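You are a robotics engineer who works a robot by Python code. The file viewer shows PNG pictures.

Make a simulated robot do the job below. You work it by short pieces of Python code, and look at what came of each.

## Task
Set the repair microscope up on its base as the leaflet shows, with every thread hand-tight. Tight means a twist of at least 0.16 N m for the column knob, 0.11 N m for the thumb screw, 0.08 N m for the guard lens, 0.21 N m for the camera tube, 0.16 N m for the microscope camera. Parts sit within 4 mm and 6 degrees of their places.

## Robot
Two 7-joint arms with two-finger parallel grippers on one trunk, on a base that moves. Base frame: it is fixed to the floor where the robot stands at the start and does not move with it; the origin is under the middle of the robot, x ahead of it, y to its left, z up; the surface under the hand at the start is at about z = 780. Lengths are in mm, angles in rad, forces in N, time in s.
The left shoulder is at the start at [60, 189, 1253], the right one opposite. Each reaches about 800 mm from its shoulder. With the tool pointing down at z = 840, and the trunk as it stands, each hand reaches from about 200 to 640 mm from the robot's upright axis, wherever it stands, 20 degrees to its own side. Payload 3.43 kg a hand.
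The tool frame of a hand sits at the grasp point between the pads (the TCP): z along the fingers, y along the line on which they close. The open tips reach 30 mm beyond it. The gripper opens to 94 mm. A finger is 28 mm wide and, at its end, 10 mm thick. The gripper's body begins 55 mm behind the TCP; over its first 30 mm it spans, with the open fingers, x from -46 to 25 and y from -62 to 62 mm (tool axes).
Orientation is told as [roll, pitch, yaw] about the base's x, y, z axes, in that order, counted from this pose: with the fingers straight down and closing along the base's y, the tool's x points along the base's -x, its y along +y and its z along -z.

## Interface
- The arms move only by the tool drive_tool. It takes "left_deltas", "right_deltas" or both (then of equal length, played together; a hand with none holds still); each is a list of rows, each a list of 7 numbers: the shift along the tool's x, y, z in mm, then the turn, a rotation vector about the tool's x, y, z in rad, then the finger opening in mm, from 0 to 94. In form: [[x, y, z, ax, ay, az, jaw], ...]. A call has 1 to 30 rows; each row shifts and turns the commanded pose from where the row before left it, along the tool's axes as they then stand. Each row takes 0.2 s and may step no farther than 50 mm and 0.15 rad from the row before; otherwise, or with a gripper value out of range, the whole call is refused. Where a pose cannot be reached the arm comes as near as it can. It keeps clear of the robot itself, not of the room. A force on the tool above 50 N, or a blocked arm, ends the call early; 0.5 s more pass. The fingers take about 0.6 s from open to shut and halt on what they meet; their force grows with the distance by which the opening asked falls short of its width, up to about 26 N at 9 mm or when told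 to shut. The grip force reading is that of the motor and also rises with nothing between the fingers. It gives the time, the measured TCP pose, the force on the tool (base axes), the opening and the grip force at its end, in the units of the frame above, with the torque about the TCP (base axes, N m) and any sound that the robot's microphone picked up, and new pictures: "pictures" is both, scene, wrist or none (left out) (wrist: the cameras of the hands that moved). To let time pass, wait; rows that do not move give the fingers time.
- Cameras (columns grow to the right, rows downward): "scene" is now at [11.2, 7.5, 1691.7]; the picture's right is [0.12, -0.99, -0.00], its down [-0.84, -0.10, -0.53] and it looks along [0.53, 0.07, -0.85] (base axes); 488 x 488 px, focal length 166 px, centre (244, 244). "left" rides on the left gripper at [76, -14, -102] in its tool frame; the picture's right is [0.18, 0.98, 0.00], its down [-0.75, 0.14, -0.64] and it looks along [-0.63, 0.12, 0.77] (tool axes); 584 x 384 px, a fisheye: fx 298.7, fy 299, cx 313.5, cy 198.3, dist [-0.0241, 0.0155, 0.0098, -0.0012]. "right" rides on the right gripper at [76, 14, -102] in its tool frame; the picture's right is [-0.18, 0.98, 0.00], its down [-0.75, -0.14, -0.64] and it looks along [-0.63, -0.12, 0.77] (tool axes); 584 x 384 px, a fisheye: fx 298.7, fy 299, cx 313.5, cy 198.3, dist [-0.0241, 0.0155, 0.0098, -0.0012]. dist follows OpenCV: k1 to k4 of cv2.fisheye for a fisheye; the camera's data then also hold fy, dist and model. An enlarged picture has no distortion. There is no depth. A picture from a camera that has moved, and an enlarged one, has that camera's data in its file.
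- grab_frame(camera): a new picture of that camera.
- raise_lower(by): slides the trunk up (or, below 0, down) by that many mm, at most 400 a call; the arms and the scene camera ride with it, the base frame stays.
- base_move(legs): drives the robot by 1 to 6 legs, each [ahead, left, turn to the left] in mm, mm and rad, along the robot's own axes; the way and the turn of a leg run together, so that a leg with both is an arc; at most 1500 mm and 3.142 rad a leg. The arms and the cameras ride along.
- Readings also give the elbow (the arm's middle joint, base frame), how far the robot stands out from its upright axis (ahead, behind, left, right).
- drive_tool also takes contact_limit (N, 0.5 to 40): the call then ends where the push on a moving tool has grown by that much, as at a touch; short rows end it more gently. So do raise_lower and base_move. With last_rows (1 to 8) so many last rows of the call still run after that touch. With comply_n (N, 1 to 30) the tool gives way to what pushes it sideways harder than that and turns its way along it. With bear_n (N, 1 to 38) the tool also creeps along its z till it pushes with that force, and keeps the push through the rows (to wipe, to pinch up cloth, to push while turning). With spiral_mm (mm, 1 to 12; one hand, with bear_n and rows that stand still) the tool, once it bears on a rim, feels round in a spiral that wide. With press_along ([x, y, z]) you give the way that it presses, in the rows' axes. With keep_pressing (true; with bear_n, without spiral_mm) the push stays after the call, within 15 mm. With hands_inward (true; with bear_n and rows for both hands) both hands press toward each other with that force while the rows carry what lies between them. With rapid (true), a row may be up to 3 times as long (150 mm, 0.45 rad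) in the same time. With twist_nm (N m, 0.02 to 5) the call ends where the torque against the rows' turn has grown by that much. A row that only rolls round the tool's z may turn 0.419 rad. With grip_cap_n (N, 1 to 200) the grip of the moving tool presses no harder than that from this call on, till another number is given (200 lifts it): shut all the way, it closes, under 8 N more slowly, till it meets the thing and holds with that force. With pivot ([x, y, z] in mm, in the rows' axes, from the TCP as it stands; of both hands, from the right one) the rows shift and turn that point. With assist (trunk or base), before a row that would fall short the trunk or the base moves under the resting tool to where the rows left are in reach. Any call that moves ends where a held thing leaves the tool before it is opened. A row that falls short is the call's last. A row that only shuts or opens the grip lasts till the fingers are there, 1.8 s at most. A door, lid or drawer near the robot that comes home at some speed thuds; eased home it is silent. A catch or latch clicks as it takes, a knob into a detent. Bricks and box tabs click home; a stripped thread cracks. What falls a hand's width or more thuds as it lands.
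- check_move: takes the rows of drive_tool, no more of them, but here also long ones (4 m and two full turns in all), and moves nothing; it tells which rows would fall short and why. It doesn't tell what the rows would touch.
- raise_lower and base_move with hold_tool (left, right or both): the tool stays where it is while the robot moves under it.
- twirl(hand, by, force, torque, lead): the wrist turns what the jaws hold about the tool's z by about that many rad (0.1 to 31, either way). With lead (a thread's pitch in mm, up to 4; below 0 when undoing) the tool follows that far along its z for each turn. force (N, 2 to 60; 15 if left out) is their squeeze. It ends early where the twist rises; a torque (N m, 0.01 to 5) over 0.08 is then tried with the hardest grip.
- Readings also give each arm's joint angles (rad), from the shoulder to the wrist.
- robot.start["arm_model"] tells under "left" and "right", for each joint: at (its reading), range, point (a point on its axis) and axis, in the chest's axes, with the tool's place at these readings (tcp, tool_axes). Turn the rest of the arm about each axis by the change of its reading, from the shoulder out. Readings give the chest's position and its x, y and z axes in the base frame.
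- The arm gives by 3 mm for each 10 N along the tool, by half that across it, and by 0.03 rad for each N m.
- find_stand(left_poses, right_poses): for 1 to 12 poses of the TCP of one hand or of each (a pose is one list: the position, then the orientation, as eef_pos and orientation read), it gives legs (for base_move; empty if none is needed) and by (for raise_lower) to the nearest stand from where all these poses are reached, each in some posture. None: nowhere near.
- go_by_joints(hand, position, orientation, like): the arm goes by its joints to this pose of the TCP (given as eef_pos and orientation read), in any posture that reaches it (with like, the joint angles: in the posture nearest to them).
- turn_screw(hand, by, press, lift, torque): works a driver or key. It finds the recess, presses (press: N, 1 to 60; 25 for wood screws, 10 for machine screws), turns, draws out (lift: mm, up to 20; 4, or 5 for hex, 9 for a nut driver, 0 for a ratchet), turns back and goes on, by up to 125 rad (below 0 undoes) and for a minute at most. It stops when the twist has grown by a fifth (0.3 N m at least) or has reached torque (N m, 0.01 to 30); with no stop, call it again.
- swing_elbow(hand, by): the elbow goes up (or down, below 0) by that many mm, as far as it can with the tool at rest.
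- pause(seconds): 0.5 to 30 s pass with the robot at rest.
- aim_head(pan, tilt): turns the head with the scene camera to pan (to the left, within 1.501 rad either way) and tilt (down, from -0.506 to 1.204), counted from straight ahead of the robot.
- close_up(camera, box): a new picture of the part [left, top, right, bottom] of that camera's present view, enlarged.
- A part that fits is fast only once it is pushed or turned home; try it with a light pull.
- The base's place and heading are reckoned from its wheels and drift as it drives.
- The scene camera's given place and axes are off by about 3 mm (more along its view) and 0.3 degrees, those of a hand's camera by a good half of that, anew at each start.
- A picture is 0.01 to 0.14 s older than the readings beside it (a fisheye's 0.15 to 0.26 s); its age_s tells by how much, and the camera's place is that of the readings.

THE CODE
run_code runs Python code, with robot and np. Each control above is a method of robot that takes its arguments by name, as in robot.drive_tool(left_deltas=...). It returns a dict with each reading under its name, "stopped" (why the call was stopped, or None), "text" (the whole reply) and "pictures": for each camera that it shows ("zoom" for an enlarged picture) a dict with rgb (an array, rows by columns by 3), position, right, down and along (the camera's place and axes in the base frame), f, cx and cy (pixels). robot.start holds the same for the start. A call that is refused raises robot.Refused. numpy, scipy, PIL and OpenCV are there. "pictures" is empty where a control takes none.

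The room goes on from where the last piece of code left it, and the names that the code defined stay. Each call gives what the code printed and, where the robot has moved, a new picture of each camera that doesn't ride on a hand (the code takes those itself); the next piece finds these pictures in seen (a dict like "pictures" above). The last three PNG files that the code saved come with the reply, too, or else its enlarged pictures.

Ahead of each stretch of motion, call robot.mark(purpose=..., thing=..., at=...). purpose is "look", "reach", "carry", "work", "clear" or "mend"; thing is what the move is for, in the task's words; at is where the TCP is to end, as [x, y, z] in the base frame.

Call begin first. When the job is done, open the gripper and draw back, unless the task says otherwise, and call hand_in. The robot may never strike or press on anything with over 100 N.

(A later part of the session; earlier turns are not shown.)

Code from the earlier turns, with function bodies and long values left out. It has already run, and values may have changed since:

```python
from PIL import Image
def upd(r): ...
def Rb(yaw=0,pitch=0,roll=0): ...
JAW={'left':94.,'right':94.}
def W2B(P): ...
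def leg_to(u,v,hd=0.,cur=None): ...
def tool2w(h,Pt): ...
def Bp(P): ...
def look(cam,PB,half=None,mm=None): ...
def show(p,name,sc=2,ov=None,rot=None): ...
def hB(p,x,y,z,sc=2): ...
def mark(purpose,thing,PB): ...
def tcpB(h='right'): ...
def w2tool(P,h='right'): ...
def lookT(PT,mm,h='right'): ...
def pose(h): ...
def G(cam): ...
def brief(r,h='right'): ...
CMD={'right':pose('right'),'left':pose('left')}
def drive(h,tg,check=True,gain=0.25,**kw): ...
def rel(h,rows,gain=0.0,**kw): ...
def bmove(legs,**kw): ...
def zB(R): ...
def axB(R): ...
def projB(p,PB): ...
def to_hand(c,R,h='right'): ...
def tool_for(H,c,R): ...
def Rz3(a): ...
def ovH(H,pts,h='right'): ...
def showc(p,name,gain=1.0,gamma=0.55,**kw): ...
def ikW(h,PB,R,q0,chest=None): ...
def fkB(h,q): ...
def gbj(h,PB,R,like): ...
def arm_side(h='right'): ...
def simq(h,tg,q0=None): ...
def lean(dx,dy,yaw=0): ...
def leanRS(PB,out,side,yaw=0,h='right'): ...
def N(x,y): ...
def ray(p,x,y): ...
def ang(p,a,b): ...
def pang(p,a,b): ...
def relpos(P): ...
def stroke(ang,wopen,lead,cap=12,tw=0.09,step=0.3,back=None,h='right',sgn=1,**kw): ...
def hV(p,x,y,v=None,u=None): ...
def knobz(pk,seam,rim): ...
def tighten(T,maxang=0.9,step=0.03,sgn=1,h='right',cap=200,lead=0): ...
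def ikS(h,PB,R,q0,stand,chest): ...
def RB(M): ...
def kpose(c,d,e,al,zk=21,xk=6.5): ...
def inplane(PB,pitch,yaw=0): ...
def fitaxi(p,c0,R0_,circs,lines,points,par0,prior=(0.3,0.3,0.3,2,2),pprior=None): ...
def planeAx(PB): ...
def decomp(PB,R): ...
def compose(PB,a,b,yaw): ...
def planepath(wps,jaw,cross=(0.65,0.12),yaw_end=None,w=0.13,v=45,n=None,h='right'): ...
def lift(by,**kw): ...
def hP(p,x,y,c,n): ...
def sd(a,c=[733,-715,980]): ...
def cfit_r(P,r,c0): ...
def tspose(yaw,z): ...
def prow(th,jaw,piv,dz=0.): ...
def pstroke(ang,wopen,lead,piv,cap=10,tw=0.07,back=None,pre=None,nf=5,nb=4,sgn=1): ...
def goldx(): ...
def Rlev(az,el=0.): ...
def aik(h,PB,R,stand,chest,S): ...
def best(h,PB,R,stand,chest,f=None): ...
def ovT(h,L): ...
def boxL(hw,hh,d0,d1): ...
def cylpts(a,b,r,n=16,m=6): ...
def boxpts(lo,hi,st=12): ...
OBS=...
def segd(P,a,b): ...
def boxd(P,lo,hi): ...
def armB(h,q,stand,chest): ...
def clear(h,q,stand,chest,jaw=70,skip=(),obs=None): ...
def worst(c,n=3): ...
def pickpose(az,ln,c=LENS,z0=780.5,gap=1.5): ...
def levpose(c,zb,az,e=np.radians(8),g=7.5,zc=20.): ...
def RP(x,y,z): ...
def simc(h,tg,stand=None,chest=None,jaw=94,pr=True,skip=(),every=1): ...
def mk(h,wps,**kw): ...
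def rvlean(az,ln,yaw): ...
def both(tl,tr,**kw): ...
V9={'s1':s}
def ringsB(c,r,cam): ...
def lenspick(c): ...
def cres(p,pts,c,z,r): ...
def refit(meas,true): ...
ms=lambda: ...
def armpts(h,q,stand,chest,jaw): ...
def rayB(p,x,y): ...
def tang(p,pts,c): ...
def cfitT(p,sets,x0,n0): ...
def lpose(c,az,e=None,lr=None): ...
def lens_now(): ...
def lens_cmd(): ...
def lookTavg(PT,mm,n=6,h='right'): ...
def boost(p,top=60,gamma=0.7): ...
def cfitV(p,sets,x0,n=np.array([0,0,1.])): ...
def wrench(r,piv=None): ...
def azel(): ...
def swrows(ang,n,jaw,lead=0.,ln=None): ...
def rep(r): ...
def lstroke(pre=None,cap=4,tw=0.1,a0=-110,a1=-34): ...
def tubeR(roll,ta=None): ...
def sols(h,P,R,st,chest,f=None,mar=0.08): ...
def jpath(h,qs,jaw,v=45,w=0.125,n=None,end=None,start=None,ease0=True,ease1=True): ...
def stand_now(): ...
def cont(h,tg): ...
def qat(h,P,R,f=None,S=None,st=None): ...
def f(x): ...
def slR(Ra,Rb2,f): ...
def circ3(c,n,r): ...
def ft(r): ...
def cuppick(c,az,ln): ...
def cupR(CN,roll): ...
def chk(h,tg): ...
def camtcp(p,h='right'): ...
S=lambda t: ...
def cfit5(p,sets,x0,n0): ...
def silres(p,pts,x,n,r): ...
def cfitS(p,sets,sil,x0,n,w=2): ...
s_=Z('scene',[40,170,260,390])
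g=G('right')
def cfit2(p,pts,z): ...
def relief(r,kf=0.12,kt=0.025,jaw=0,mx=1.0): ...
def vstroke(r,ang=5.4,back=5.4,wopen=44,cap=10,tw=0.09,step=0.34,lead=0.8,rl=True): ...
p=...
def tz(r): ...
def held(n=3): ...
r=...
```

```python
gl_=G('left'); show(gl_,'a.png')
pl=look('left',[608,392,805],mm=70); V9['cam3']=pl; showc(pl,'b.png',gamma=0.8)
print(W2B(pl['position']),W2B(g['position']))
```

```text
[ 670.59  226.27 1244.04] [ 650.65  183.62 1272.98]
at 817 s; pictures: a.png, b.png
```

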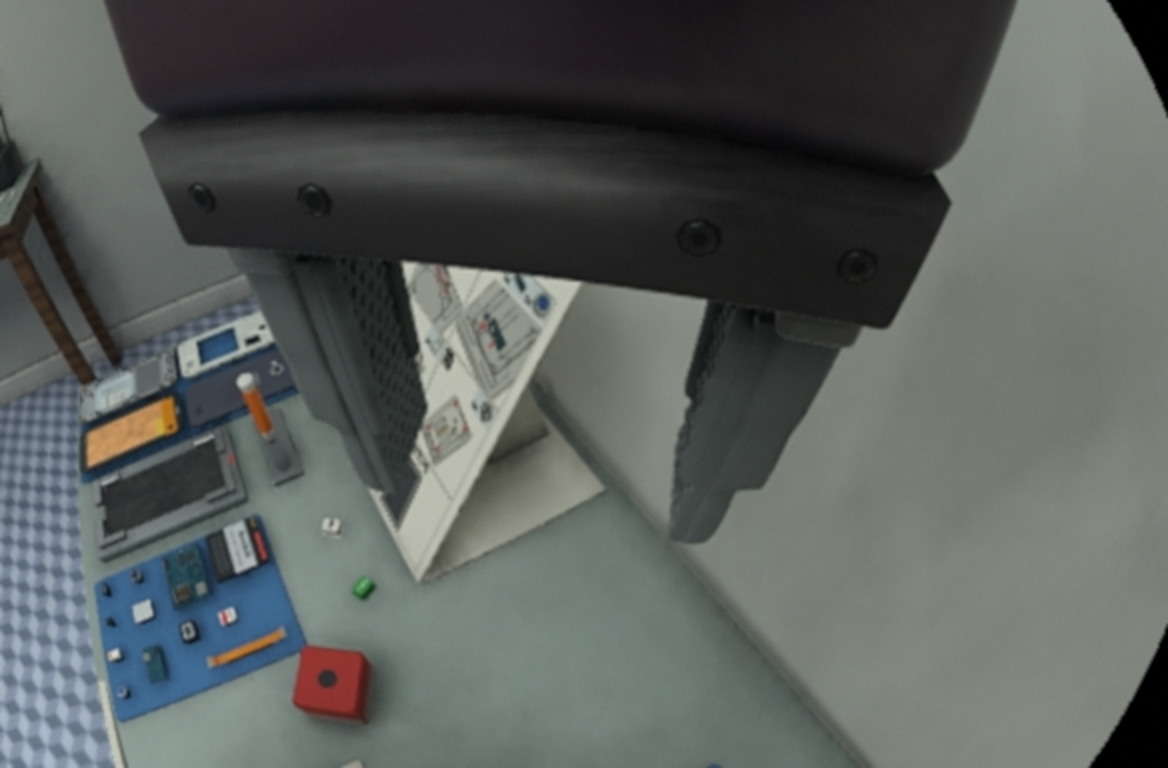

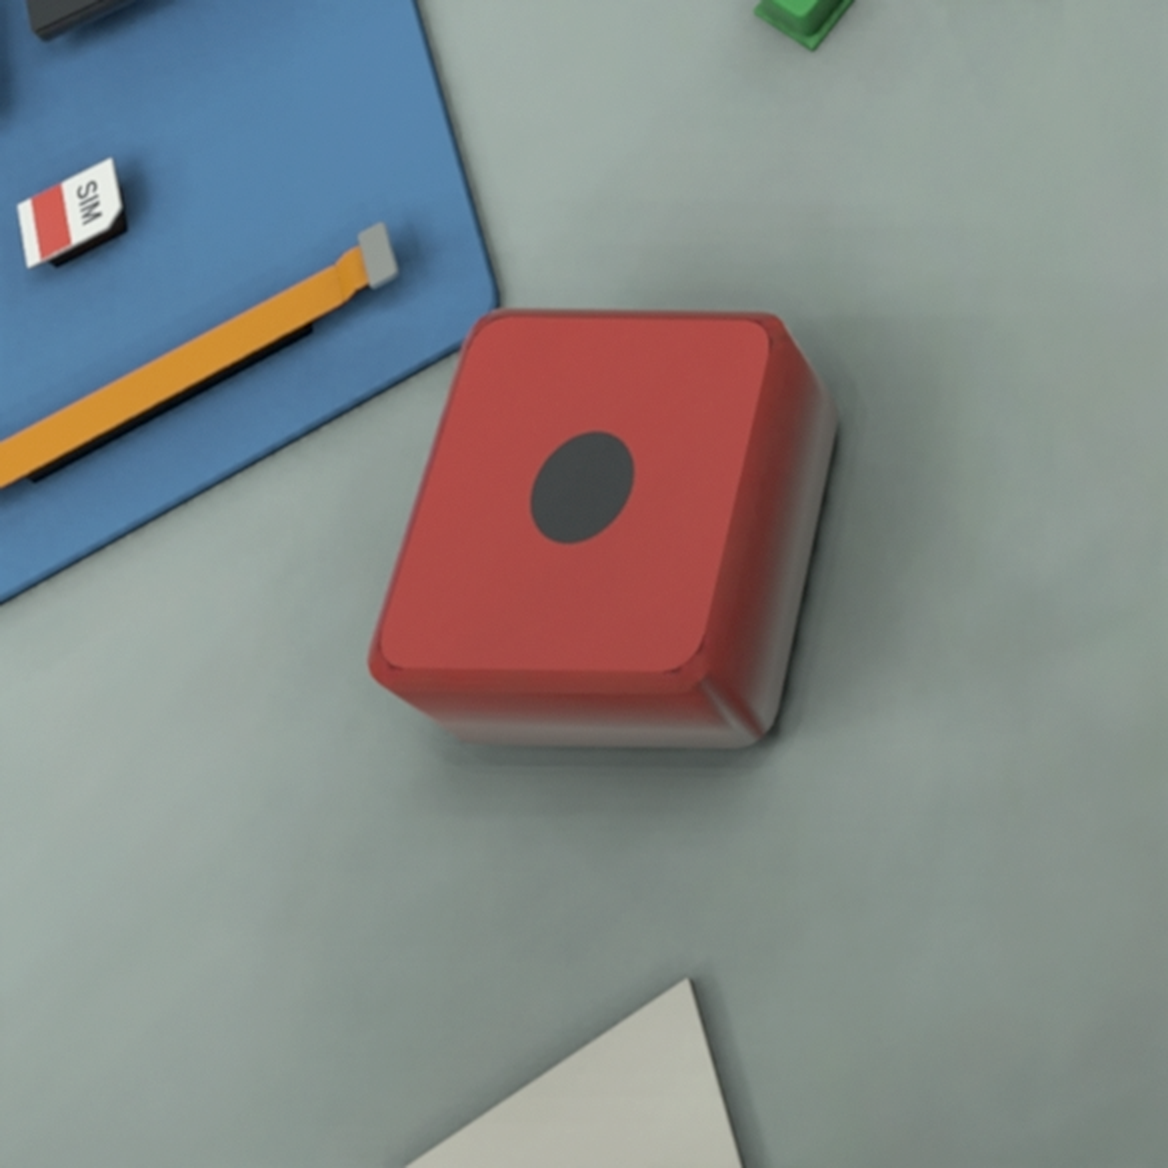

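```python
for z in (820,827):
    C=[hB(pl,*q,z) for q in [(478,308),(786,314),(706,694),(360,690)]]
    print(z,[c[:2].round(1) for c in C],[round(np.linalg.norm(C[i]-C[(i+1)%4]),1) for i in range(4)],hB(pl,582,487,z+2), [round(np.degrees(np.arctan2(*(C[(i+1)%4]-C[i])[[1,0]])),1) for i in range(4)])
print([hB(pl,*q,782).round(1) for q in [(838,415),(770,748),(462,745)]], 'foot',hB(pl,690,980,782))
print('corner',hV(g,210,522,v=338),hV(g,210,522,v=342), 'scene',hV(s_,872,435,v=-81))
print('phone leaflet',hB(gl_,420,582,781),hB(gl_,605,490,781))
CC=np.array([612,390,818.])
L=np.array([[405+(548-405)*t,v,780+(1045-780)*t] for t in np.linspace(0,1.03,30) for v in np.linspace(-81,342,60)])
OBS['leaf']=L
for stv in [(440,249),(420,330),(400,400),(380,450)]:
  for yaw in (57,147,-33,-123):
    R=Rb(np.radians(yaw)); out=[]
    for z in (1160,1060,980,900,818):
        s=sols('right',np.r_[CC[:2],z],R,stv+(0,),1319,lambda q:abs(q[4])<1)
        if s is None: out.append(None); continue
        c=clear('right',s[2],stv+(0,),1319,66); out.append((round(c['leaf'][0]),c['leaf'][1]))
    print(stv,yaw,out,s[2] if s else None)
```

```text
820 [array([593.5, 430.8]), array([634.9, 404.7]), array([608.8, 361.1]), array([566.5, 387.3])] [np.float64(48.9), np.float64(50.8), np.float64(49.7), np.float64(51.1)] [601.06 396.12 822.  ] [np.float64(-32.2), np.float64(-120.8), np.float64(148.2), np.float64(58.2)]
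827 [array([594.7, 427.4]), array([635.5, 401.8]), array([609.8, 358.9]), array([568.3, 384.7])] [np.float64(48.1), np.float64(50.0), np.float64(48.9), np.float64(50.3)] [602.21 393.3  829.  ] [np.float64(-32.2), np.float64(-120.8), np.float64(148.2), np.float64(58.2)]
[array([634.1, 400.8, 782. ]), array([609.6, 361.1, 782. ]), array([569.1, 386.1, 782. ])] foot [590.65 339.43 782.  ]
corner [ 555.9   338.   1047.03] [ 553.45  342.   1041.17] scene [ 526.89  -81.   1115.97]
phone leaflet [701.49 458.24 781.  ] [891.69 457.82 781.  ]
(440, 249) 57 [(97, 't1'), (56, 't1'), (22, 'cam'), (-5, 'cam'), (25, 'fore')] [-1.25  1.27  0.57  1.24  0.03  0.06  0.23]
(440, 249) 147 [(83, 't1'), (23, 'f1'), (11, 'hous2'), (29, 'hous'), (25, 'fore')] [-1.25  1.27  0.57  1.24  0.03  0.06 -1.34]
(440, 249) -33 [(83, 't2'), (23, 'f2'), (11, 'hous2'), (29, 'wrist'), (25, 'fore')] [-1.25  1.27  0.57  1.24  0.03  0.06  1.8 ]
(440, 249) -123 [(97, 't2'), (59, 't2'), (27, 'hous'), (29, 'wrist'), (27, 'fore')] [-1.25  1.51  0.07  1.58 -0.09 -0.02 -2.8 ]
(420, 330) 57 [(93, 't1'), (59, 't1'), (21, 'cam'), (-6, 'cam'), (28, 'fore')] [-1.09  1.24  0.61  1.48 -0.01 -0.18  0.1 ]
(420, 330) 147 [(80, 't1'), (26, 'f1'), (7, 'hous2'), (28, 'hous'), (28, 'fore')] [-1.09  1.24  0.61  1.48 -0.01 -0.18 -1.47]
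(420, 330) -33 [(80, 't2'), (26, 'f2'), (8, 'hous2'), (29, 'wrist'), (28, 'fore')] [-1.09  1.24  0.61  1.48 -0.01 -0.18  1.67]
(420, 330) -123 [None, None, None, None, None] None
(400, 400) 57 [(97, 't1'), (60, 't1'), (22, 'cam'), (-4, 'cam'), (32, 'fore')] [-0.87  1.23  0.66  1.59 -0.   -0.34 -0.12]
(400, 400) 147 [(83, 't1'), (27, 'f1'), (11, 'hous2'), (28, 'hous'), (32, 'fore')] [-0.87  1.23  0.66  1.59 -0.   -0.34 -1.69]
(400, 400) -33 [(83, 't2'), (27, 'f2'), (11, 'hous2'), (29, 'wrist'), (32, 'fore')] [-0.87  1.23  0.66  1.59 -0.   -0.34  1.45]
(400, 400) -123 [None, None, None, None, None] None
(380, 450) 57 [(98, 't1'), (61, 't1'), (23, 'cam'), (-5, 'cam'), (35, 'fore')] [-0.65  1.26  0.63  1.66 -0.   -0.42 -0.35]
(380, 450) 147 [(83, 't1'), (27, 'f1'), (8, 'hous2'), (28, 'hous'), (35, 'fore')] [-0.65  1.26  0.63  1.66 -0.   -0.42 -1.92]
(380, 450) -33 [(83, 't2'), (27, 'f2'), (8, 'hous2'), (29, 'wrist'), (35, 'fore')] [-0.65  1.26  0.63  1.66 -0.   -0.42  1.23]
(380, 450) -123 [(98, 't2'), (61, 't2'), (27, 'hous'), (26, 'wrist'), (32, 'fore')] [-0.65  1.49  0.21  1.94 -0.   -0.5   2.8 ]
at 817 s; pictures: none, as the robot has not moved
```

```python
OBS['leaf']=np.array([[405+(557-405)*t,v,780+(1049-780)*t] for t in np.linspace(0,1,30) for v in np.linspace(-81,342,60)])
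OBS['leaf2']=np.array([[701+(853-701)*t,v,780+(1049-780)*t] for t in np.linspace(0,1,30) for v in np.linspace(456,880,60)])
def camR_(yaw,ln): return Rb(np.radians(yaw),np.radians(-ln))
Rk=camR_(238,8); print(axB(Rk).round(2))
CC=np.array([602,393,834.])
for stv in [(370,435),(360,420),(350,440)]:
    out=[]
    for z,o in ((1170,25),(1060,25),(980,20),(900,9),(834,0)):
        P=np.r_[CC[:2]+o*np.array([0.53,0.85]),z]
        s=sols('right',P,Rk,stv+(0,),1319,lambda q:abs(q[4])<1)
        if s is None: out.append(None); continue
        c=clear('right',s[2],stv+(0,),1319,66); out.append((worst(c,2),s[2]))
    print(stv); [print('  ',o) for o in out]
s0=robot.start['pictures']['scene']; Image.fromarray(s0['rgb']).resize((976,976),Image.LANCZOS).save('a.png'); print(W2B(s0['position']))
```

```text
[[ 0.52  0.85 -0.07]
 [ 0.84 -0.53 -0.12]
 [-0.14  0.   -0.99]]
(370, 435)
   None
   None
   ([('leaf', 50, 'hous'), ('leaf2', 138, 't1')], array([-0.76,  0.93,  0.18,  2.21,  0.66, -0.05,  2.24]))
   ([('leaf', 48, 'wrist'), ('table', 87, 't1')], array([-0.75,  0.85,  0.82,  1.65,  0.68, -0.05,  2.21]))
   ([('table', 22, 't2'), ('leaf', 50, 'fore')], array([-0.74,  1.  ,  0.98,  1.33,  0.69, -0.06,  2.19]))
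(360, 420)
   None
   None
   ([('leaf', 50, 'hous'), ('leaf2', 138, 't1')], array([-0.78,  0.87,  0.28,  2.09, -0.68,  0.05, -2.7 ]))
   ([('leaf', 52, 'wrist'), ('table', 89, 't1')], array([-0.77,  0.98,  0.57,  1.76,  0.65, -0.05,  2.25]))
   ([('table', 21, 't1'), ('leaf', 47, 'fore')], array([-0.76,  1.11,  0.77,  1.44,  0.67, -0.05,  2.23]))
(350, 440)
   ([('leaf', 121, 't2'), ('wall', 213, 'cam')], array([-0.71, -0.18,  0.9 ,  1.8 , -0.06,  0.76,  2.88]))
   ([('leaf', 78, 't2'), ('leaf2', 172, 't1')], array([-0.71, -0.17,  1.44,  1.41, -0.07,  0.6 ,  2.9 ]))
   ([('leaf', 47, 'hous'), ('leaf2', 141, 't1')], array([-0.7 ,  0.8 ,  0.41,  2.04, -0.86,  0.05, -2.59]))
   ([('leaf', 52, 'wrist'), ('table', 89, 't2')], array([-0.69,  0.93,  0.66,  1.72,  0.76, -0.06,  2.06]))
   ([('table', 21, 't1'), ('leaf', 47, 'fore')], array([-0.68,  1.07,  0.85,  1.4 ,  0.77, -0.06,  2.04]))
[  32.24   24.48 1691.7 ]
at 817 s; pictures: a.png
```

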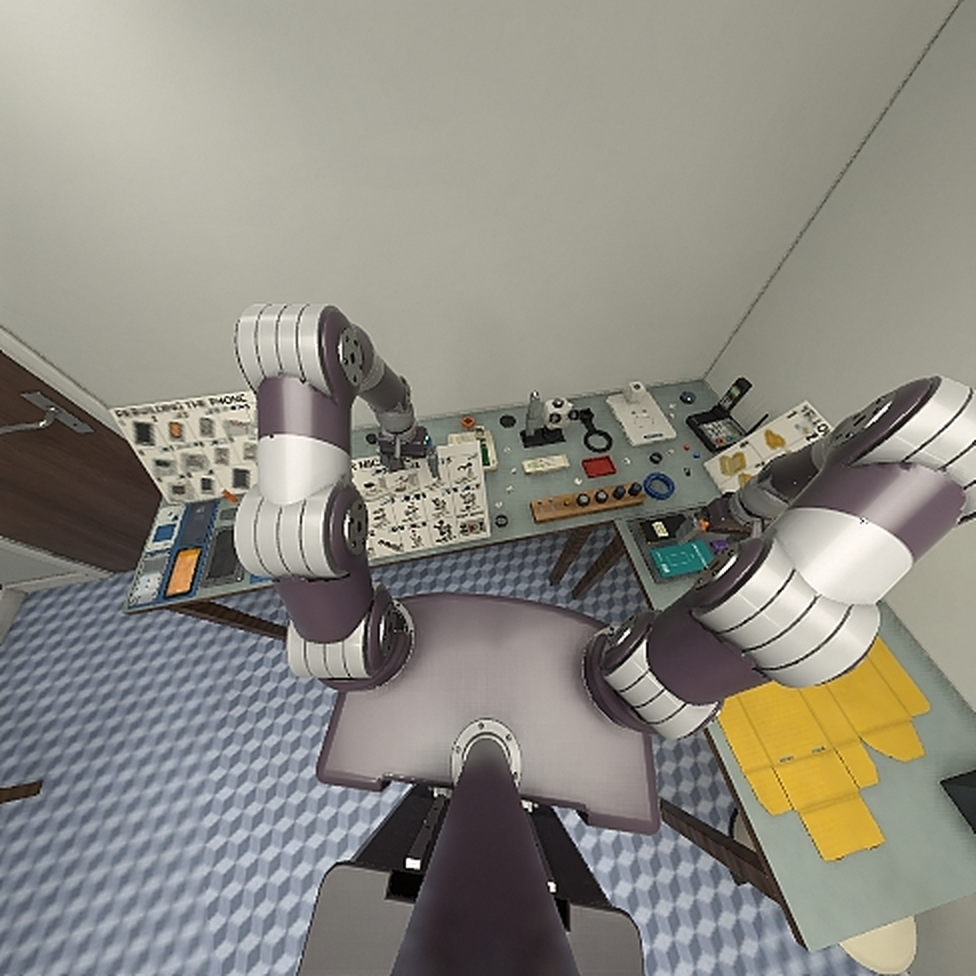

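```python
Rk=Rb(np.radians(-32)); stv=(370,374)
for z,o in ((1175,35),(1060,35),(1000,35),(950,28),(910,12),(880,0),(834,0)):
    P=np.r_[CC[:2]+o*np.array([0.64,0.77]),z]
    s=sols('right',P,Rk,stv+(0,),1319,lambda q:abs(q[4])<1); c=clear('right',s[2],stv+(0,),1319,68); print(z,worst(c,2),s[:3])
OBS['ctube']=cylpts(np.array([742,-714,1043.]),np.array([742,-714,1086.]),17)
OBS['ep2']=OBS['ep1']+[0,62.5,0]
P0=tcpB(); JAW['right']=48
PT_=RP(254,46,1175); hd=stand_now()[2]
tg=mk('right',[(P0+[0,0,62],CMD['right'][1],56),(np.array([748,-630,1162.]),Rb(np.radians(-85)),68),(np.array([768,-340,1172.]),Rb(np.radians(-55)),68),(PT_,Rb(np.radians(-32)+hd),68)])
tg=[(CMD['right'][0],CMD['right'][1],48)]+tg
print(chk('right',tg)); Q=simc('right',tg,every=2)
```

```text
1175 [('leaf', 112, 't2'), ('leaf2', 214, 't1')] (np.float64(2.44), np.float64(2.64), array([-0.88,  0.13,  0.43,  2.04,  0.  ,  0.54,  1.44]))
1060 [('leaf', 53, 'f2'), ('leaf2', 157, 't1')] (np.float64(2.6), np.float64(3.04), array([-0.88,  0.36,  0.67,  1.89,  0.01,  0.22,  1.44]))
1000 [('leaf', 41, 'hous2'), ('leaf2', 128, 't1')] (np.float64(2.76), np.float64(3.16), array([-0.88,  0.52,  0.76,  1.76,  0.02,  0.1 ,  1.43]))
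950 [('leaf', 33, 'hous2'), ('leaf2', 110, 't1')] (np.float64(2.88), np.float64(3.28), array([-0.88,  0.72,  0.73,  1.72, -0.09, -0.02,  1.53]))
910 [('leaf', 30, 'hous'), ('table', 99, 't2')] (np.float64(2.96), np.float64(3.36), array([-0.88,  0.81,  0.81,  1.62, -0.02, -0.1 ,  1.46]))
880 [('leaf', 17, 'wrist'), ('table', 68, 't1')] (np.float64(3.04), np.float64(3.44), array([-0.88,  0.95,  0.76,  1.62, -0.01, -0.18,  1.45]))
834 [('leaf', 19, 'fore'), ('table', 23, 't2')] (np.float64(3.04), np.float64(3.44), array([-0.88,  1.17,  0.64,  1.55, -0.01, -0.22,  1.45]))
every row is in reach
0 [ 740. -714. 1086.] [1.06 0.64 0.47 1.4  0.02 0.63 0.65] [0.] [('ctube', 4, 't2'), ('head', 9, 't2')]
2 [ 741. -705. 1144.] [1.05 0.5  0.43 1.47 0.02 0.74 0.65] [0.] [('ctube', 29, 't2'), ('ep2', 55, 't2')]
4 [ 748. -623. 1162.] [ 0.91  0.27  0.51  1.72 -0.    0.65  0.58] [0.] [('ctube', 75, 't2'), ('ep2', 78, 't2')]
6 [ 755. -536. 1165.] [ 0.72  0.09  0.57  1.93 -0.    0.55  0.61] [0.] [('wall', 92, 'hous2'), ('ep2', 139, 't2')]
8 [ 761. -448. 1168.] [ 0.45 -0.04  0.6   2.08 -0.    0.5   0.72] [0.] [('wall', 86, 'hous2'), ('ep2', 214, 't2')]
10 [ 766. -360. 1171.] [ 0.12 -0.09  0.61  2.14  0.    0.49  0.89] [0.] [('wall', 78, 'hous'), ('ep2', 293, 't2')]
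12 [ 752. -274. 1173.] [-0.24 -0.12  0.61  2.17  0.    0.48  1.1 ] [0.] [('wall', 91, 'hous'), ('leaf', 280, 't2')]
14 [ 732. -189. 1174.] [-0.58 -0.07  0.6   2.11  0.    0.51  1.3 ] [0.] [('wall', 113, 'hous'), ('leaf', 215, 't2')]
16 [ 714. -114. 1175.] [-0.83  0.03  0.57  1.99  0.    0.56  1.41] [0.] [('wall', 132, 'hous'), ('leaf', 170, 't2')]
17 [ 710.  -99. 1175.] [-0.87  0.06  0.56  1.95  0.    0.57  1.43] [0.] [('wall', 136, 'hous'), ('leaf', 163, 't2')]
at 817 s; pictures: scene
```

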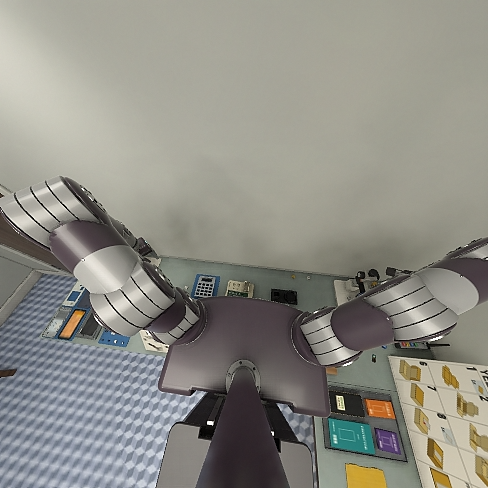

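```python
mark('clear','camera tube',P0+[0,0,62])
r=drive('right',tg); brief(r)
mark('reach','microscope camera',CC)
r=bmove([leg_to(370,374)])
print(tcpB(),tcpB('left'))
g=G('right'); V9['g_cam']=g; show(g,'a.png',ov=[[[557,342,1049],[557,200,1049]],[[557,342,1049],[405,342,780]],[[602,393,827]]])
p=look('right',[602,393,805],mm=70); V9['cam4']=p; showc(p,'b.png',gamma=0.8,ov=[[[602,393,827]]])
```

```text
(off commanded by [ 6.15  2.23 -1.28] )
t=820.9 right B=[ 717.66  -96.77 1173.  ] eul=[ -0.4   -0.29 -31.9 ] F=[-0.05 -0.41 -0.5 ] T=[-0.02 -0.02 -0.01] w=68.1 g=0.1 q=[-0.87  0.1   0.52  1.96 -0.01  0.56  1.44] chest=1322.8 stopped=None
    stops so far : 1
t 824.0 stopped None robot at [371.24 370.22] heading 0.07
[ 631.31  421.23 1172.84] [ 635.55  818.74 1148.24]
at 824 s; pictures: scene, a.png, b.png
```

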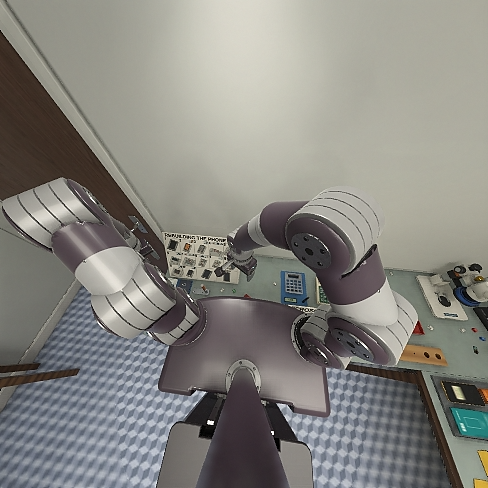

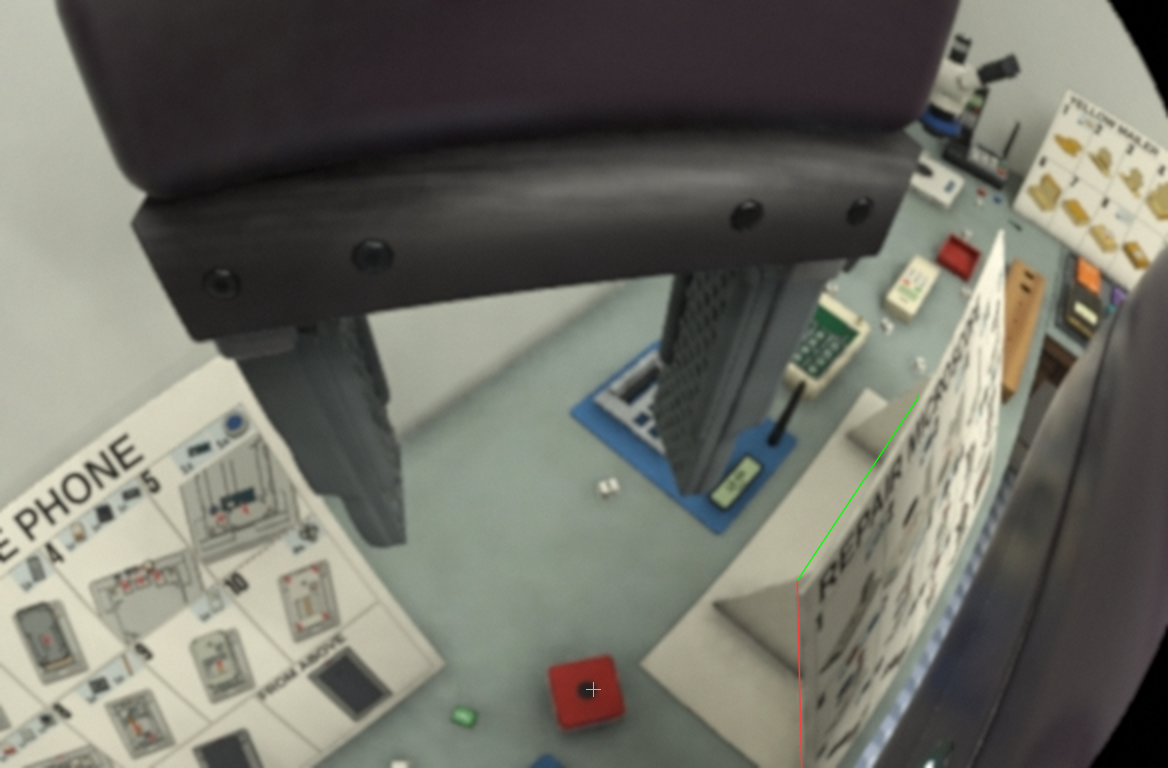

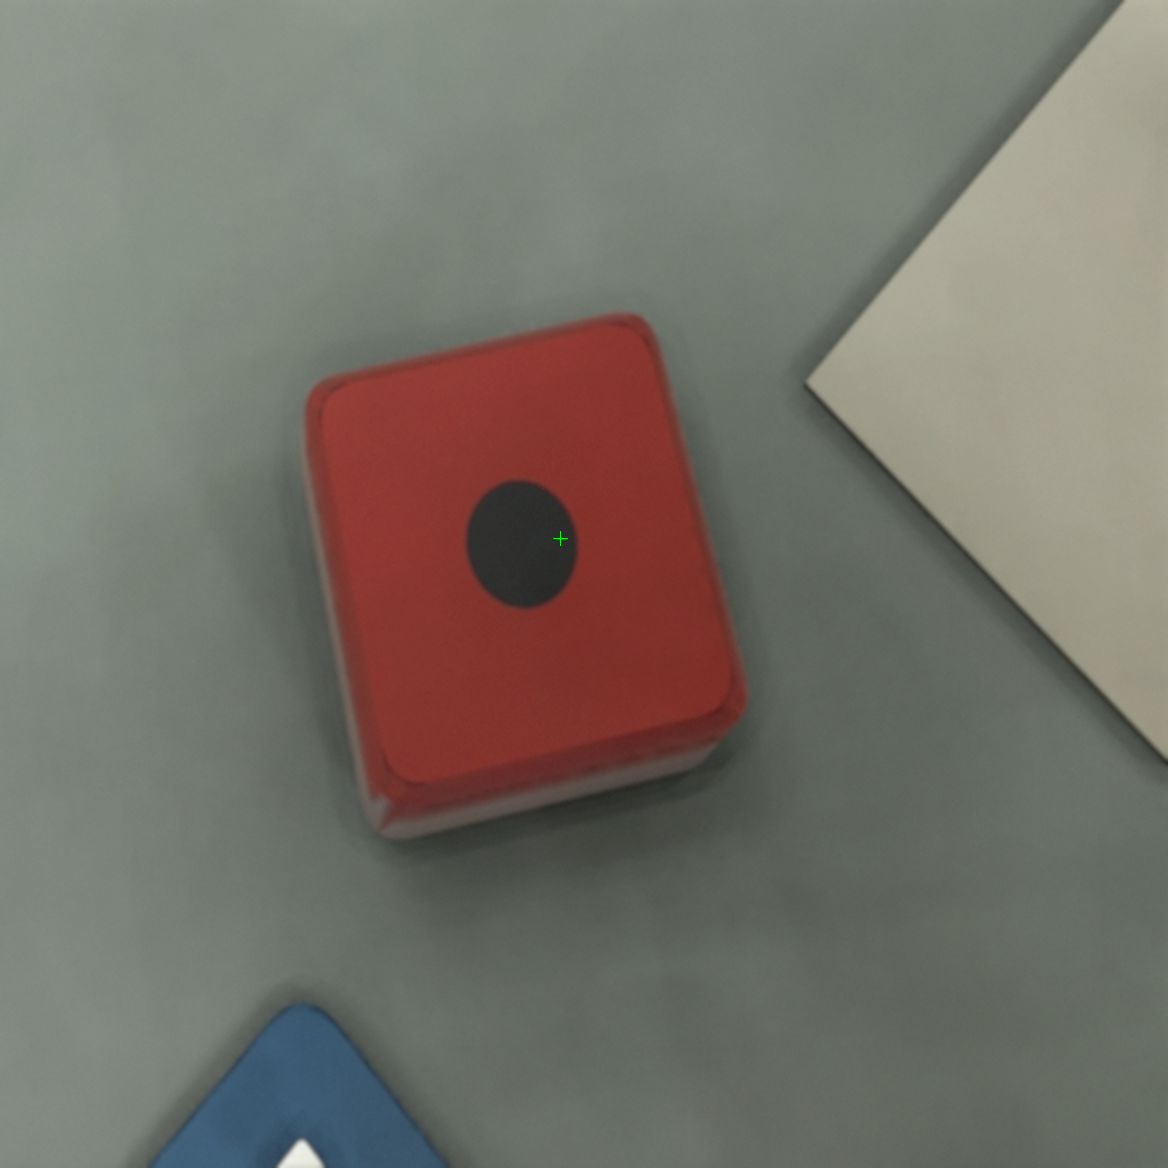

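```python
for z in (822,827):
    C=[hB(p,*q,z) for q in [(298,385),(648,306),(755,722),(375,815)]]
    print(z,[round(np.linalg.norm(C[i]-C[(i+1)%4]),1) for i in range(4)],hB(p,522,544,z+2), [round(np.degrees(np.arctan2(*(C[(i+1)%4]-C[i])[[1,0]])),1) for i in range(4)])
print('foot',hB(p,805,383,782))
CC=np.r_[hB(p,522,544,828)[:2],834.]; dd=np.array([0.64,0.77,0])
Rk=Rb(np.radians(-32))
tg=mk('right',[(np.r_[CC[:2],1040]+38*dd,Rk,68),(np.r_[CC[:2],945]+30*dd,Rk,68),(np.r_[CC[:2],874]+2*dd,Rk,68)],v=42)
print(chk('right',tg+[(Bp(CC),Rk,68)])); Q=simc('right',tg+[(Bp(CC),Rk,68)])
```

```text
822 [np.float64(50.0), np.float64(50.0), np.float64(50.3), np.float64(49.9)] [605.28 396.65 824.  ] [np.float64(-121.5), np.float64(148.3), np.float64(58.5), np.float64(-32.0)]
827 [np.float64(49.5), np.float64(49.4), np.float64(49.8), np.float64(49.4)] [604.94 397.5  829.  ] [np.float64(-121.5), np.float64(148.3), np.float64(58.5), np.float64(-32.0)]
foot [593.83 343.24 782.  ]
every row is in reach
0 [ 631.  422. 1153.] [-0.86  0.14  0.56  1.96 -0.    0.49  1.43] [0.] [('leaf', 95, 't2'), ('leaf2', 196, 't1')]
1 [ 630.  424. 1113.] [-0.86  0.23  0.62  1.92 -0.    0.37  1.43] [0.] [('leaf', 69, 't2'), ('leaf2', 177, 't1')]
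2 [ 630.  425. 1073.] [-0.87  0.33  0.67  1.87  0.    0.27  1.43] [0.] [('leaf', 59, 'f2'), ('leaf2', 158, 't1')]
3 [ 629.  426. 1033.] [-0.87  0.44  0.72  1.8   0.01  0.18  1.42] [0.] [('leaf', 55, 'f2'), ('leaf2', 139, 't1')]
4 [627. 424. 993.] [-0.87  0.56  0.77  1.73  0.02  0.09  1.42] [0.] [('leaf', 40, 'hous2'), ('leaf2', 122, 't1')]
5 [624. 420. 953.] [-0.87  0.67  0.8   1.64  0.03  0.02  1.4 ] [0.1] [('leaf', 37, 'hous2'), ('leaf2', 105, 't1')]
6 [617. 411. 915.] [-0.87  0.77  0.87  1.54 -0.02 -0.04  1.45] [0.2] [('leaf', 35, 'hous'), ('leaf2', 95, 't1')]
7 [610. 403. 887.] [-0.87  0.86  0.89  1.49 -0.02 -0.1   1.45] [0.] [('leaf', 29, 'wrist'), ('table', 77, 't2')]
8 [606. 399. 874.] [-0.87  0.9   0.9   1.46 -0.01 -0.12  1.44] [0.] [('leaf', 24, 'wrist'), ('table', 64, 't2')]
9 [605. 397. 834.] [-0.87  1.05  0.89  1.33 -0.01 -0.13  1.44] [0.] [('leaf', 21, 'fore'), ('table', 24, 't2')]
at 824 s; pictures: scene
```

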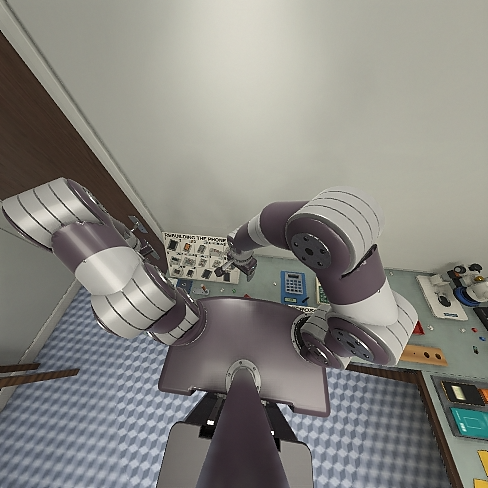

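```python
r=drive('right',tg); brief(r)
p=look('right',np.r_[CC[:2],808],mm=50); V9['cam5']=p; showc(p,'a.png',gamma=0.8)
pl=look('left',[585,375,1040],mm=110) if True else None
showc(pl,'b.png',gamma=0.8)
```

```text
t=826.8 right B=[609.21 395.62 873.5 ] eul=[  0.    -0.06 -31.85] F=[ 0.78 -0.2   0.2 ] T=[ 0.01  0.02 -0.03] w=68.1 g=0.0 q=[-0.88  0.93  0.79  1.57  0.01 -0.15  1.43] chest=1313.3 stopped=None
    stops so far : 1
Traceback (most recent call last):
  File "code341", line 3, in <module>
    pl=look('left',[585,375,1040],mm=110) if True else None
       ~~~~^^^^^^^^^^^^^^^^^^^^^^^^^^^^^^
  File "code27", line 8, in look
    return Z(cam,np.round(b))
  File "code32", line 22, in Z
    f=robot.close_up(camera=cam,box=[int(b) for b in box])['pictures']['zoom']; return f if cam=='scene' else fix(f,cam)
      ~~~~~~~~~~~~~~^^^^^^^^^^^^^^^^^^^^^^^^^^^^^^^^^^^^^^
Refused: -311 is not a number from 0 to 384
at 827 s; pictures: scene, a.png
```

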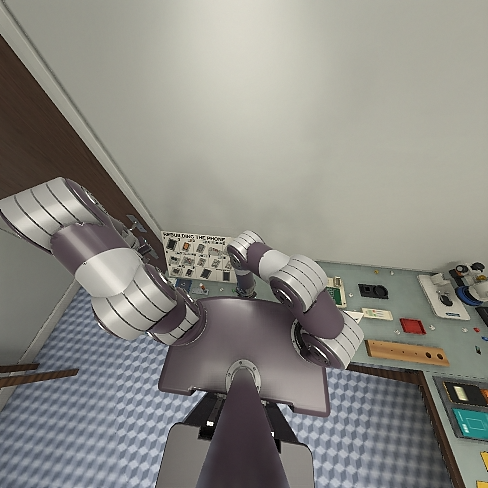

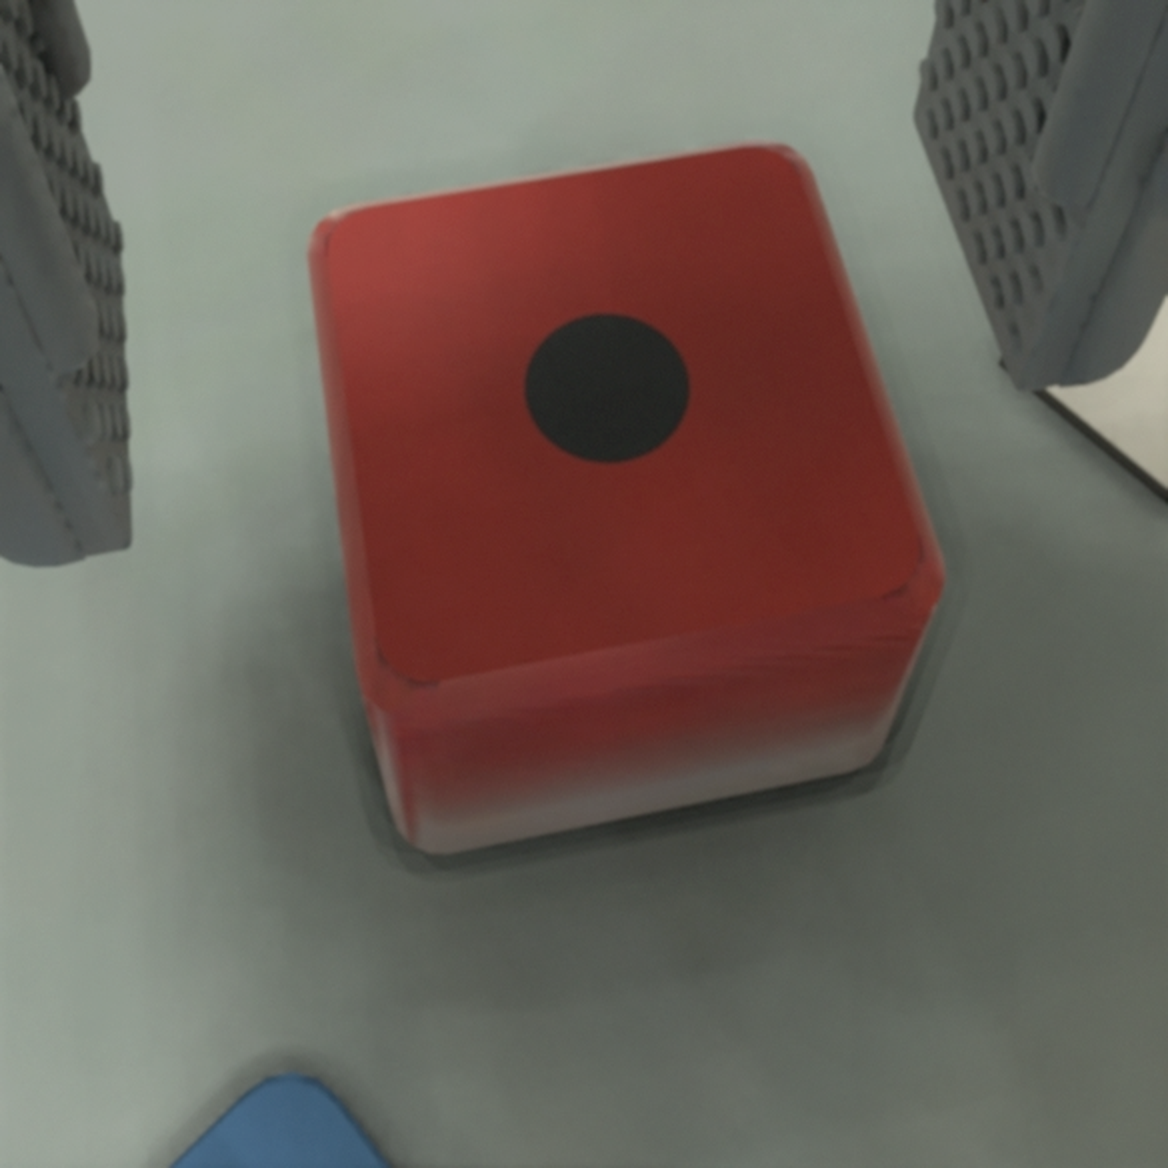

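```python
def linedist(p,A,B_,z):
    a=[hB(p,*q,z)[:2] for q in A]; b=[hB(p,*q,z)[:2] for q in B_]
    d=(a[1]-a[0])/np.linalg.norm(a[1]-a[0])+(b[1]-b[0])/np.linalg.norm(b[1]-b[0]); d/=np.linalg.norm(d); n=np.array([-d[1],d[0]])
    return abs((np.mean(a,0)-np.mean(b,0))@n),np.degrees(np.arctan2(d[1],d[0]))
Ls=[(313,300),(352,640)]; Rs=[(822,195),(930,520)]
dot=[(525,388),(550,335),(607,313),(665,336),(690,388),(665,441),(607,463),(550,441)]
for z in (818,822,826,830): print(z,linedist(p,Ls,Rs,z),cfit2(p,dot,z+2),cfit2(V9['cam4'],[(467,544),(521,480),(578,544),(524,608)],z+2))
for z in (781,784,787): print('bottom edge',z,hB(p,450,853,z),hB(p,855,769,z))
print('top front edge',hB(p,440,718,822),hB(p,900,628,822))
print(tcpB(),W2B(CMD['right'][0]))
```

```text
818 (np.float64(52.330579760103056), np.float64(148.23918255198936)) (array([608.8, 389.8]), np.float64(7.691102670136484)) (array([605.57, 395.86]), np.float64(7.4651546794311))
822 (np.float64(51.00900618259639), np.float64(148.23918255198942)) (array([607.3 , 391.29]), np.float64(7.494385062302613)) (array([605.3 , 396.54]), np.float64(7.399536205930625))
826 (np.float64(49.68743260509003), np.float64(148.2391825519894)) (array([605.8 , 392.79]), np.float64(7.297667454470737)) (array([605.03, 397.22]), np.float64(7.333917732438379))
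830 (np.float64(48.36585902758343), np.float64(148.23918255198956)) (array([604.3 , 394.28]), np.float64(7.1009498466328225)) (array([604.75, 397.9 ]), np.float64(7.268299258954584))
bottom edge 781 [596.7  421.76 781.  ] [574.97 386.2  781.  ]
bottom edge 784 [595.99 422.17 784.  ] [574.59 387.15 784.  ]
bottom edge 787 [595.27 422.57 787.  ] [574.21 388.1  787.  ]
top front edge [595.42 421.24 822.  ] [574.89 387.83 822.  ]
[607.45 397.16 873.91] [606.81 398.1  873.96]
at 827 s; pictures: none, as the robot has not moved
```

```python
Pt=W2B(CMD['right'][0])+np.array([-1.25,-4.6,832-873.9])
Rk=Rb(np.radians(-31.8))
tg=mk('right',[(Pt+[0,0,24],Rk,66),(Pt,Rk,62)],v=14)
r=drive('right',tg,contact_limit=5); brief(r)
p=look('right',np.r_[CC[:2],808],mm=50); V9['cam6']=p
T0=W2B(tool2w('right',[0,0,5.])[0])
showc(p,'a.png',gamma=0.8,ov=[circ3(T0,[0,0,1],7.35)])
```

```text
t=829.0 right B=[605.41 391.09 832.2 ] eul=[ -0.06   0.06 -31.9 ] F=[-0.03  0.76  0.3 ] T=[-0.03  0.    0.02] w=62.9 g=0.0 q=[-0.87  1.07  0.79  1.45 -0.01 -0.17  1.44] chest=1313.3 stopped=None
    stops so far : 1
at 829 s; pictures: scene, a.png
```

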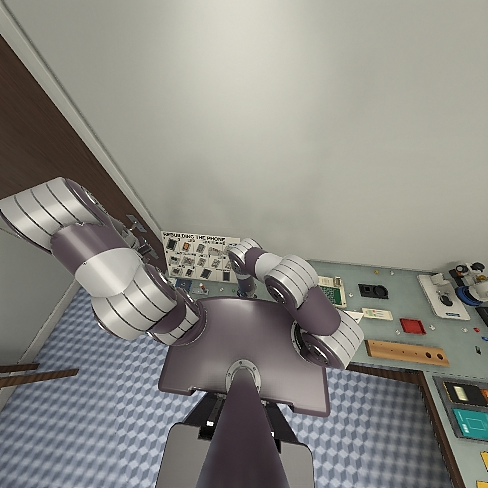

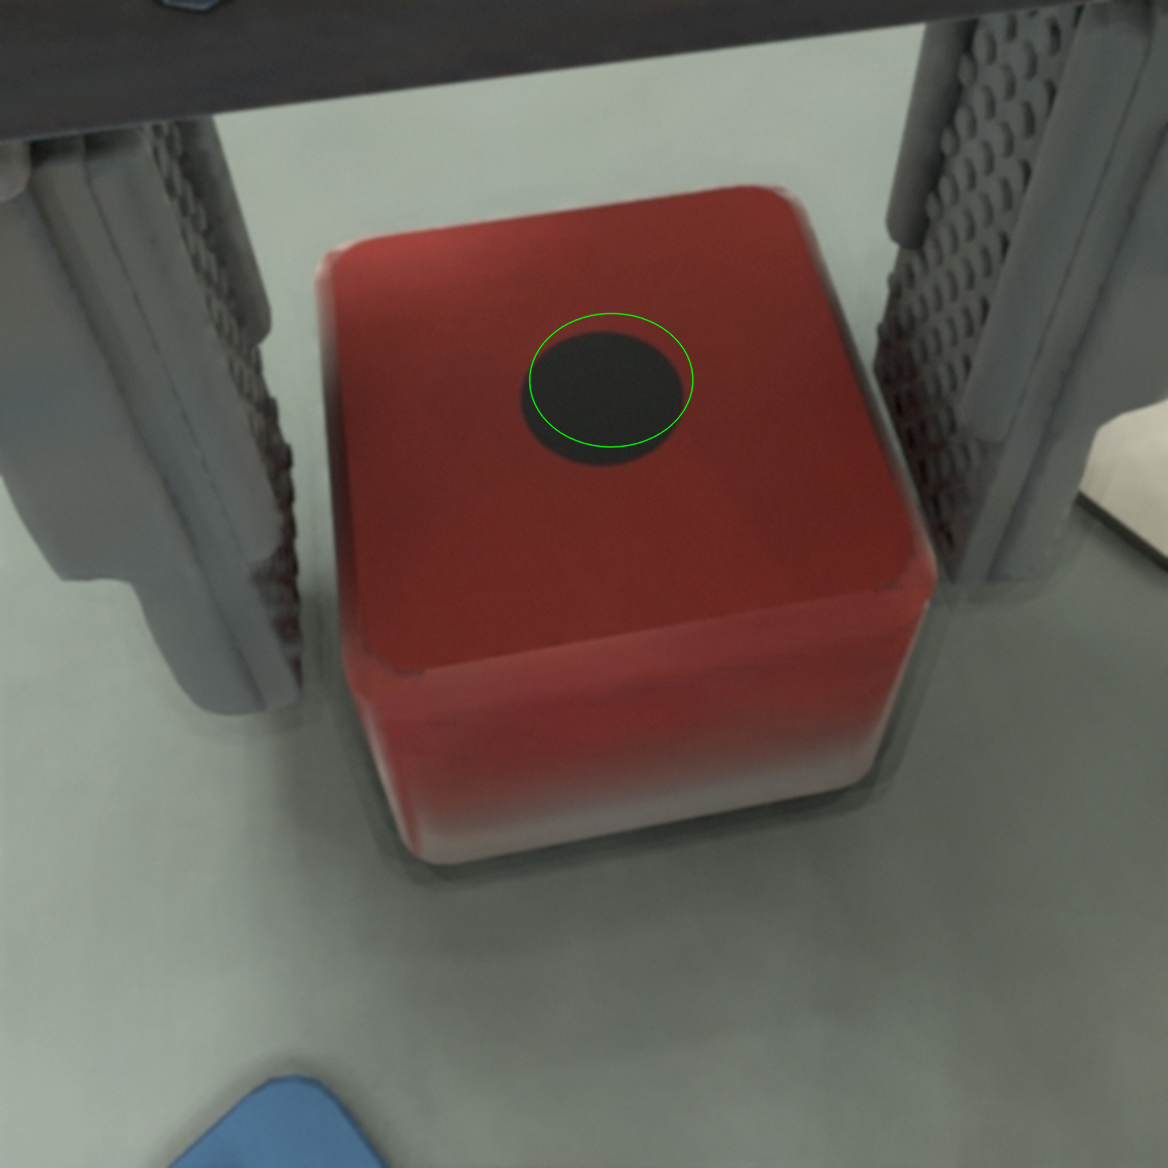

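```python
Ls=[(318,300),(339,620)]; Rs=[(812,235),(918,520)]
dot=[(521,398),(545,351),(602,331),(660,351),(683,398),(660,446),(602,465),(545,446)]
from scipy.optimize import brentq
ze=brentq(lambda z:linedist(p,Ls,Rs,z)[0]-50,810,840); c,rd=cfit2(p,dot,ze+2); print(ze,c,rd,linedist(p,Ls,Rs,ze))
KT=np.array(w2tool(Bp(np.r_[c,ze+2]),'right')).ravel(); print(KT)
dx=float(np.clip(KT[0]-0.4,-3,3)); dy=float(np.clip(KT[1]-0.45,-3,3))
r=rel('right',[[dx,dy,0,0,0,0,58],[0,0,0,0,0,0,30]],grip_cap_n=18)
p=look('right',np.r_[CC[:2],808],mm=50); V9['cam7']=p
T0=W2B(tool2w('right',[0,0,KT[2]])[0])
showc(p,'a.png',gamma=0.8,ov=[circ3(T0,[0,0,1],7.35)])
```

```text
822.8198410642023 [606.28 392.93] 7.40753145180177 (np.float64(49.999999999999986), np.float64(148.34594297724874))
[0.09 0.87 7.47]
t=830.5 right B=[607.96 392.14 832.7 ] eul=[  0.     0.06 -31.9 ] F=[-0.11  0.26  6.  ] T=[ 0.09 -0.02  0.02] w=49.6 g=15.9 q=[-0.87  1.07  0.79  1.45 -0.01 -0.17  1.44] chest=1313.3 stopped=None
    stops so far : 1
at 831 s; pictures: scene, a.png
```

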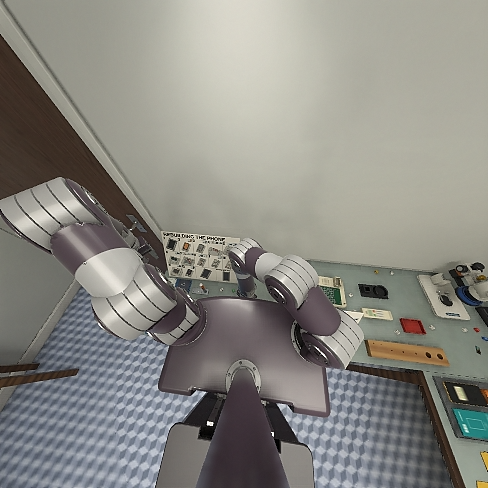

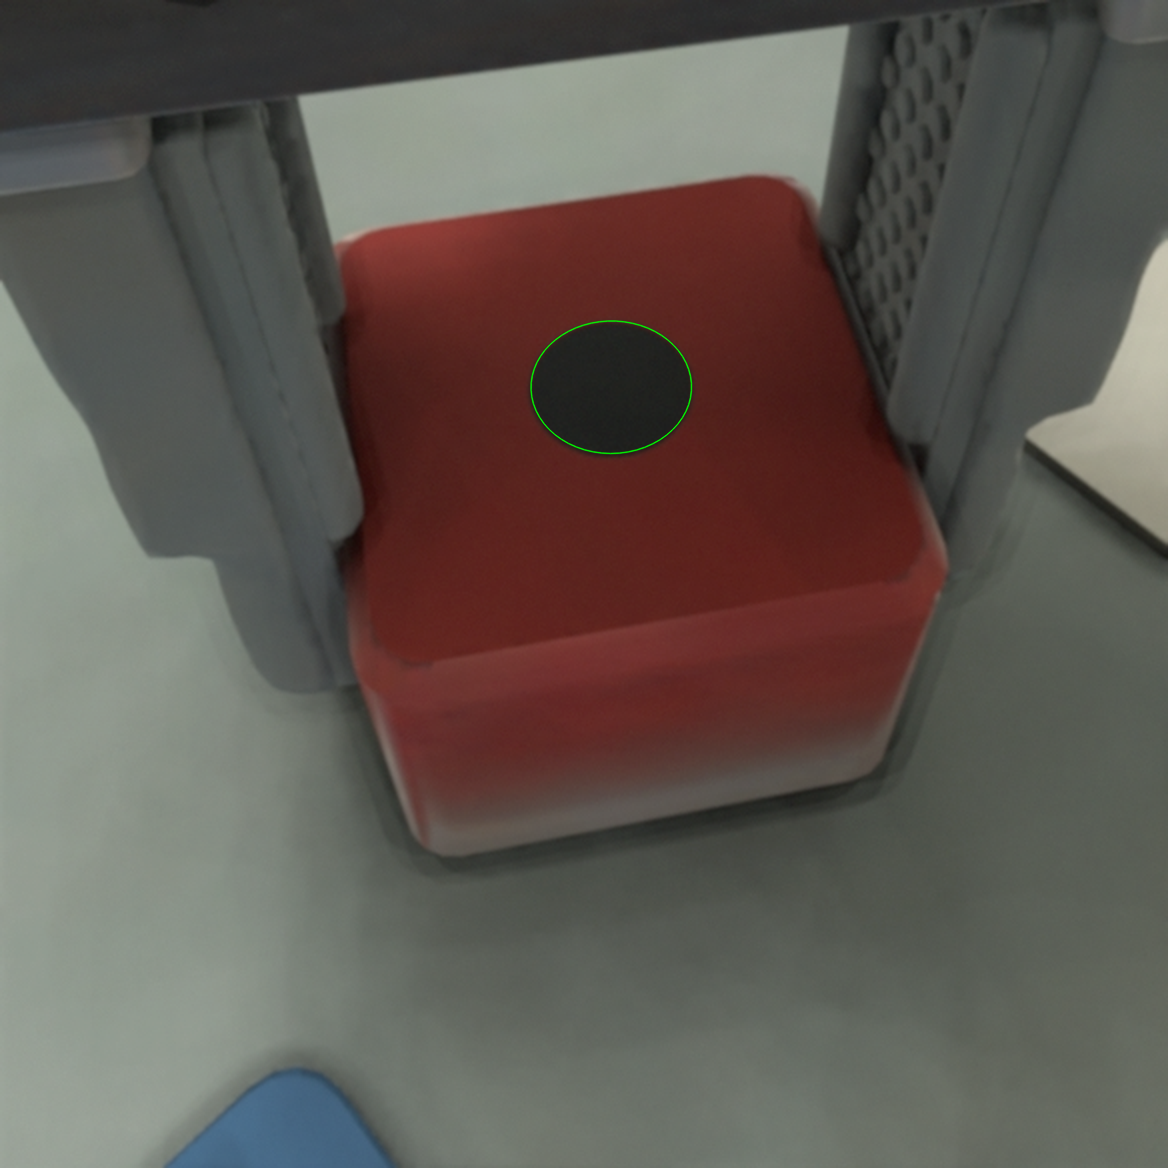

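```python
mark('carry','microscope camera',[742,-714,1137])
P0=W2B(CMD['right'][0])
tg=mk('right',[(P0+[1.5,2,26],Rk,30)],v=12)
r=drive('right',tg); brief(r)
p=lookT([0,0,26.],50); V9['cam8']=p
T0=W2B(tool2w('right',[0,0,KT[2]])[0])
showc(p,'a.png',gamma=0.7,ov=[circ3(T0,[0,0,1],7.35)])
```

```text
t=831.7 right B=[608.97 393.9  858.2 ] eul=[ -0.17   0.06 -31.9 ] F=[ 0.75 -0.83 -0.6 ] T=[-0.01  0.01  0.01] w=49.6 g=15.3 q=[-0.87  0.98  0.8   1.52 -0.01 -0.15  1.44] chest=1313.3 stopped=None
    stops so far : 1
at 832 s; pictures: scene, a.png
```

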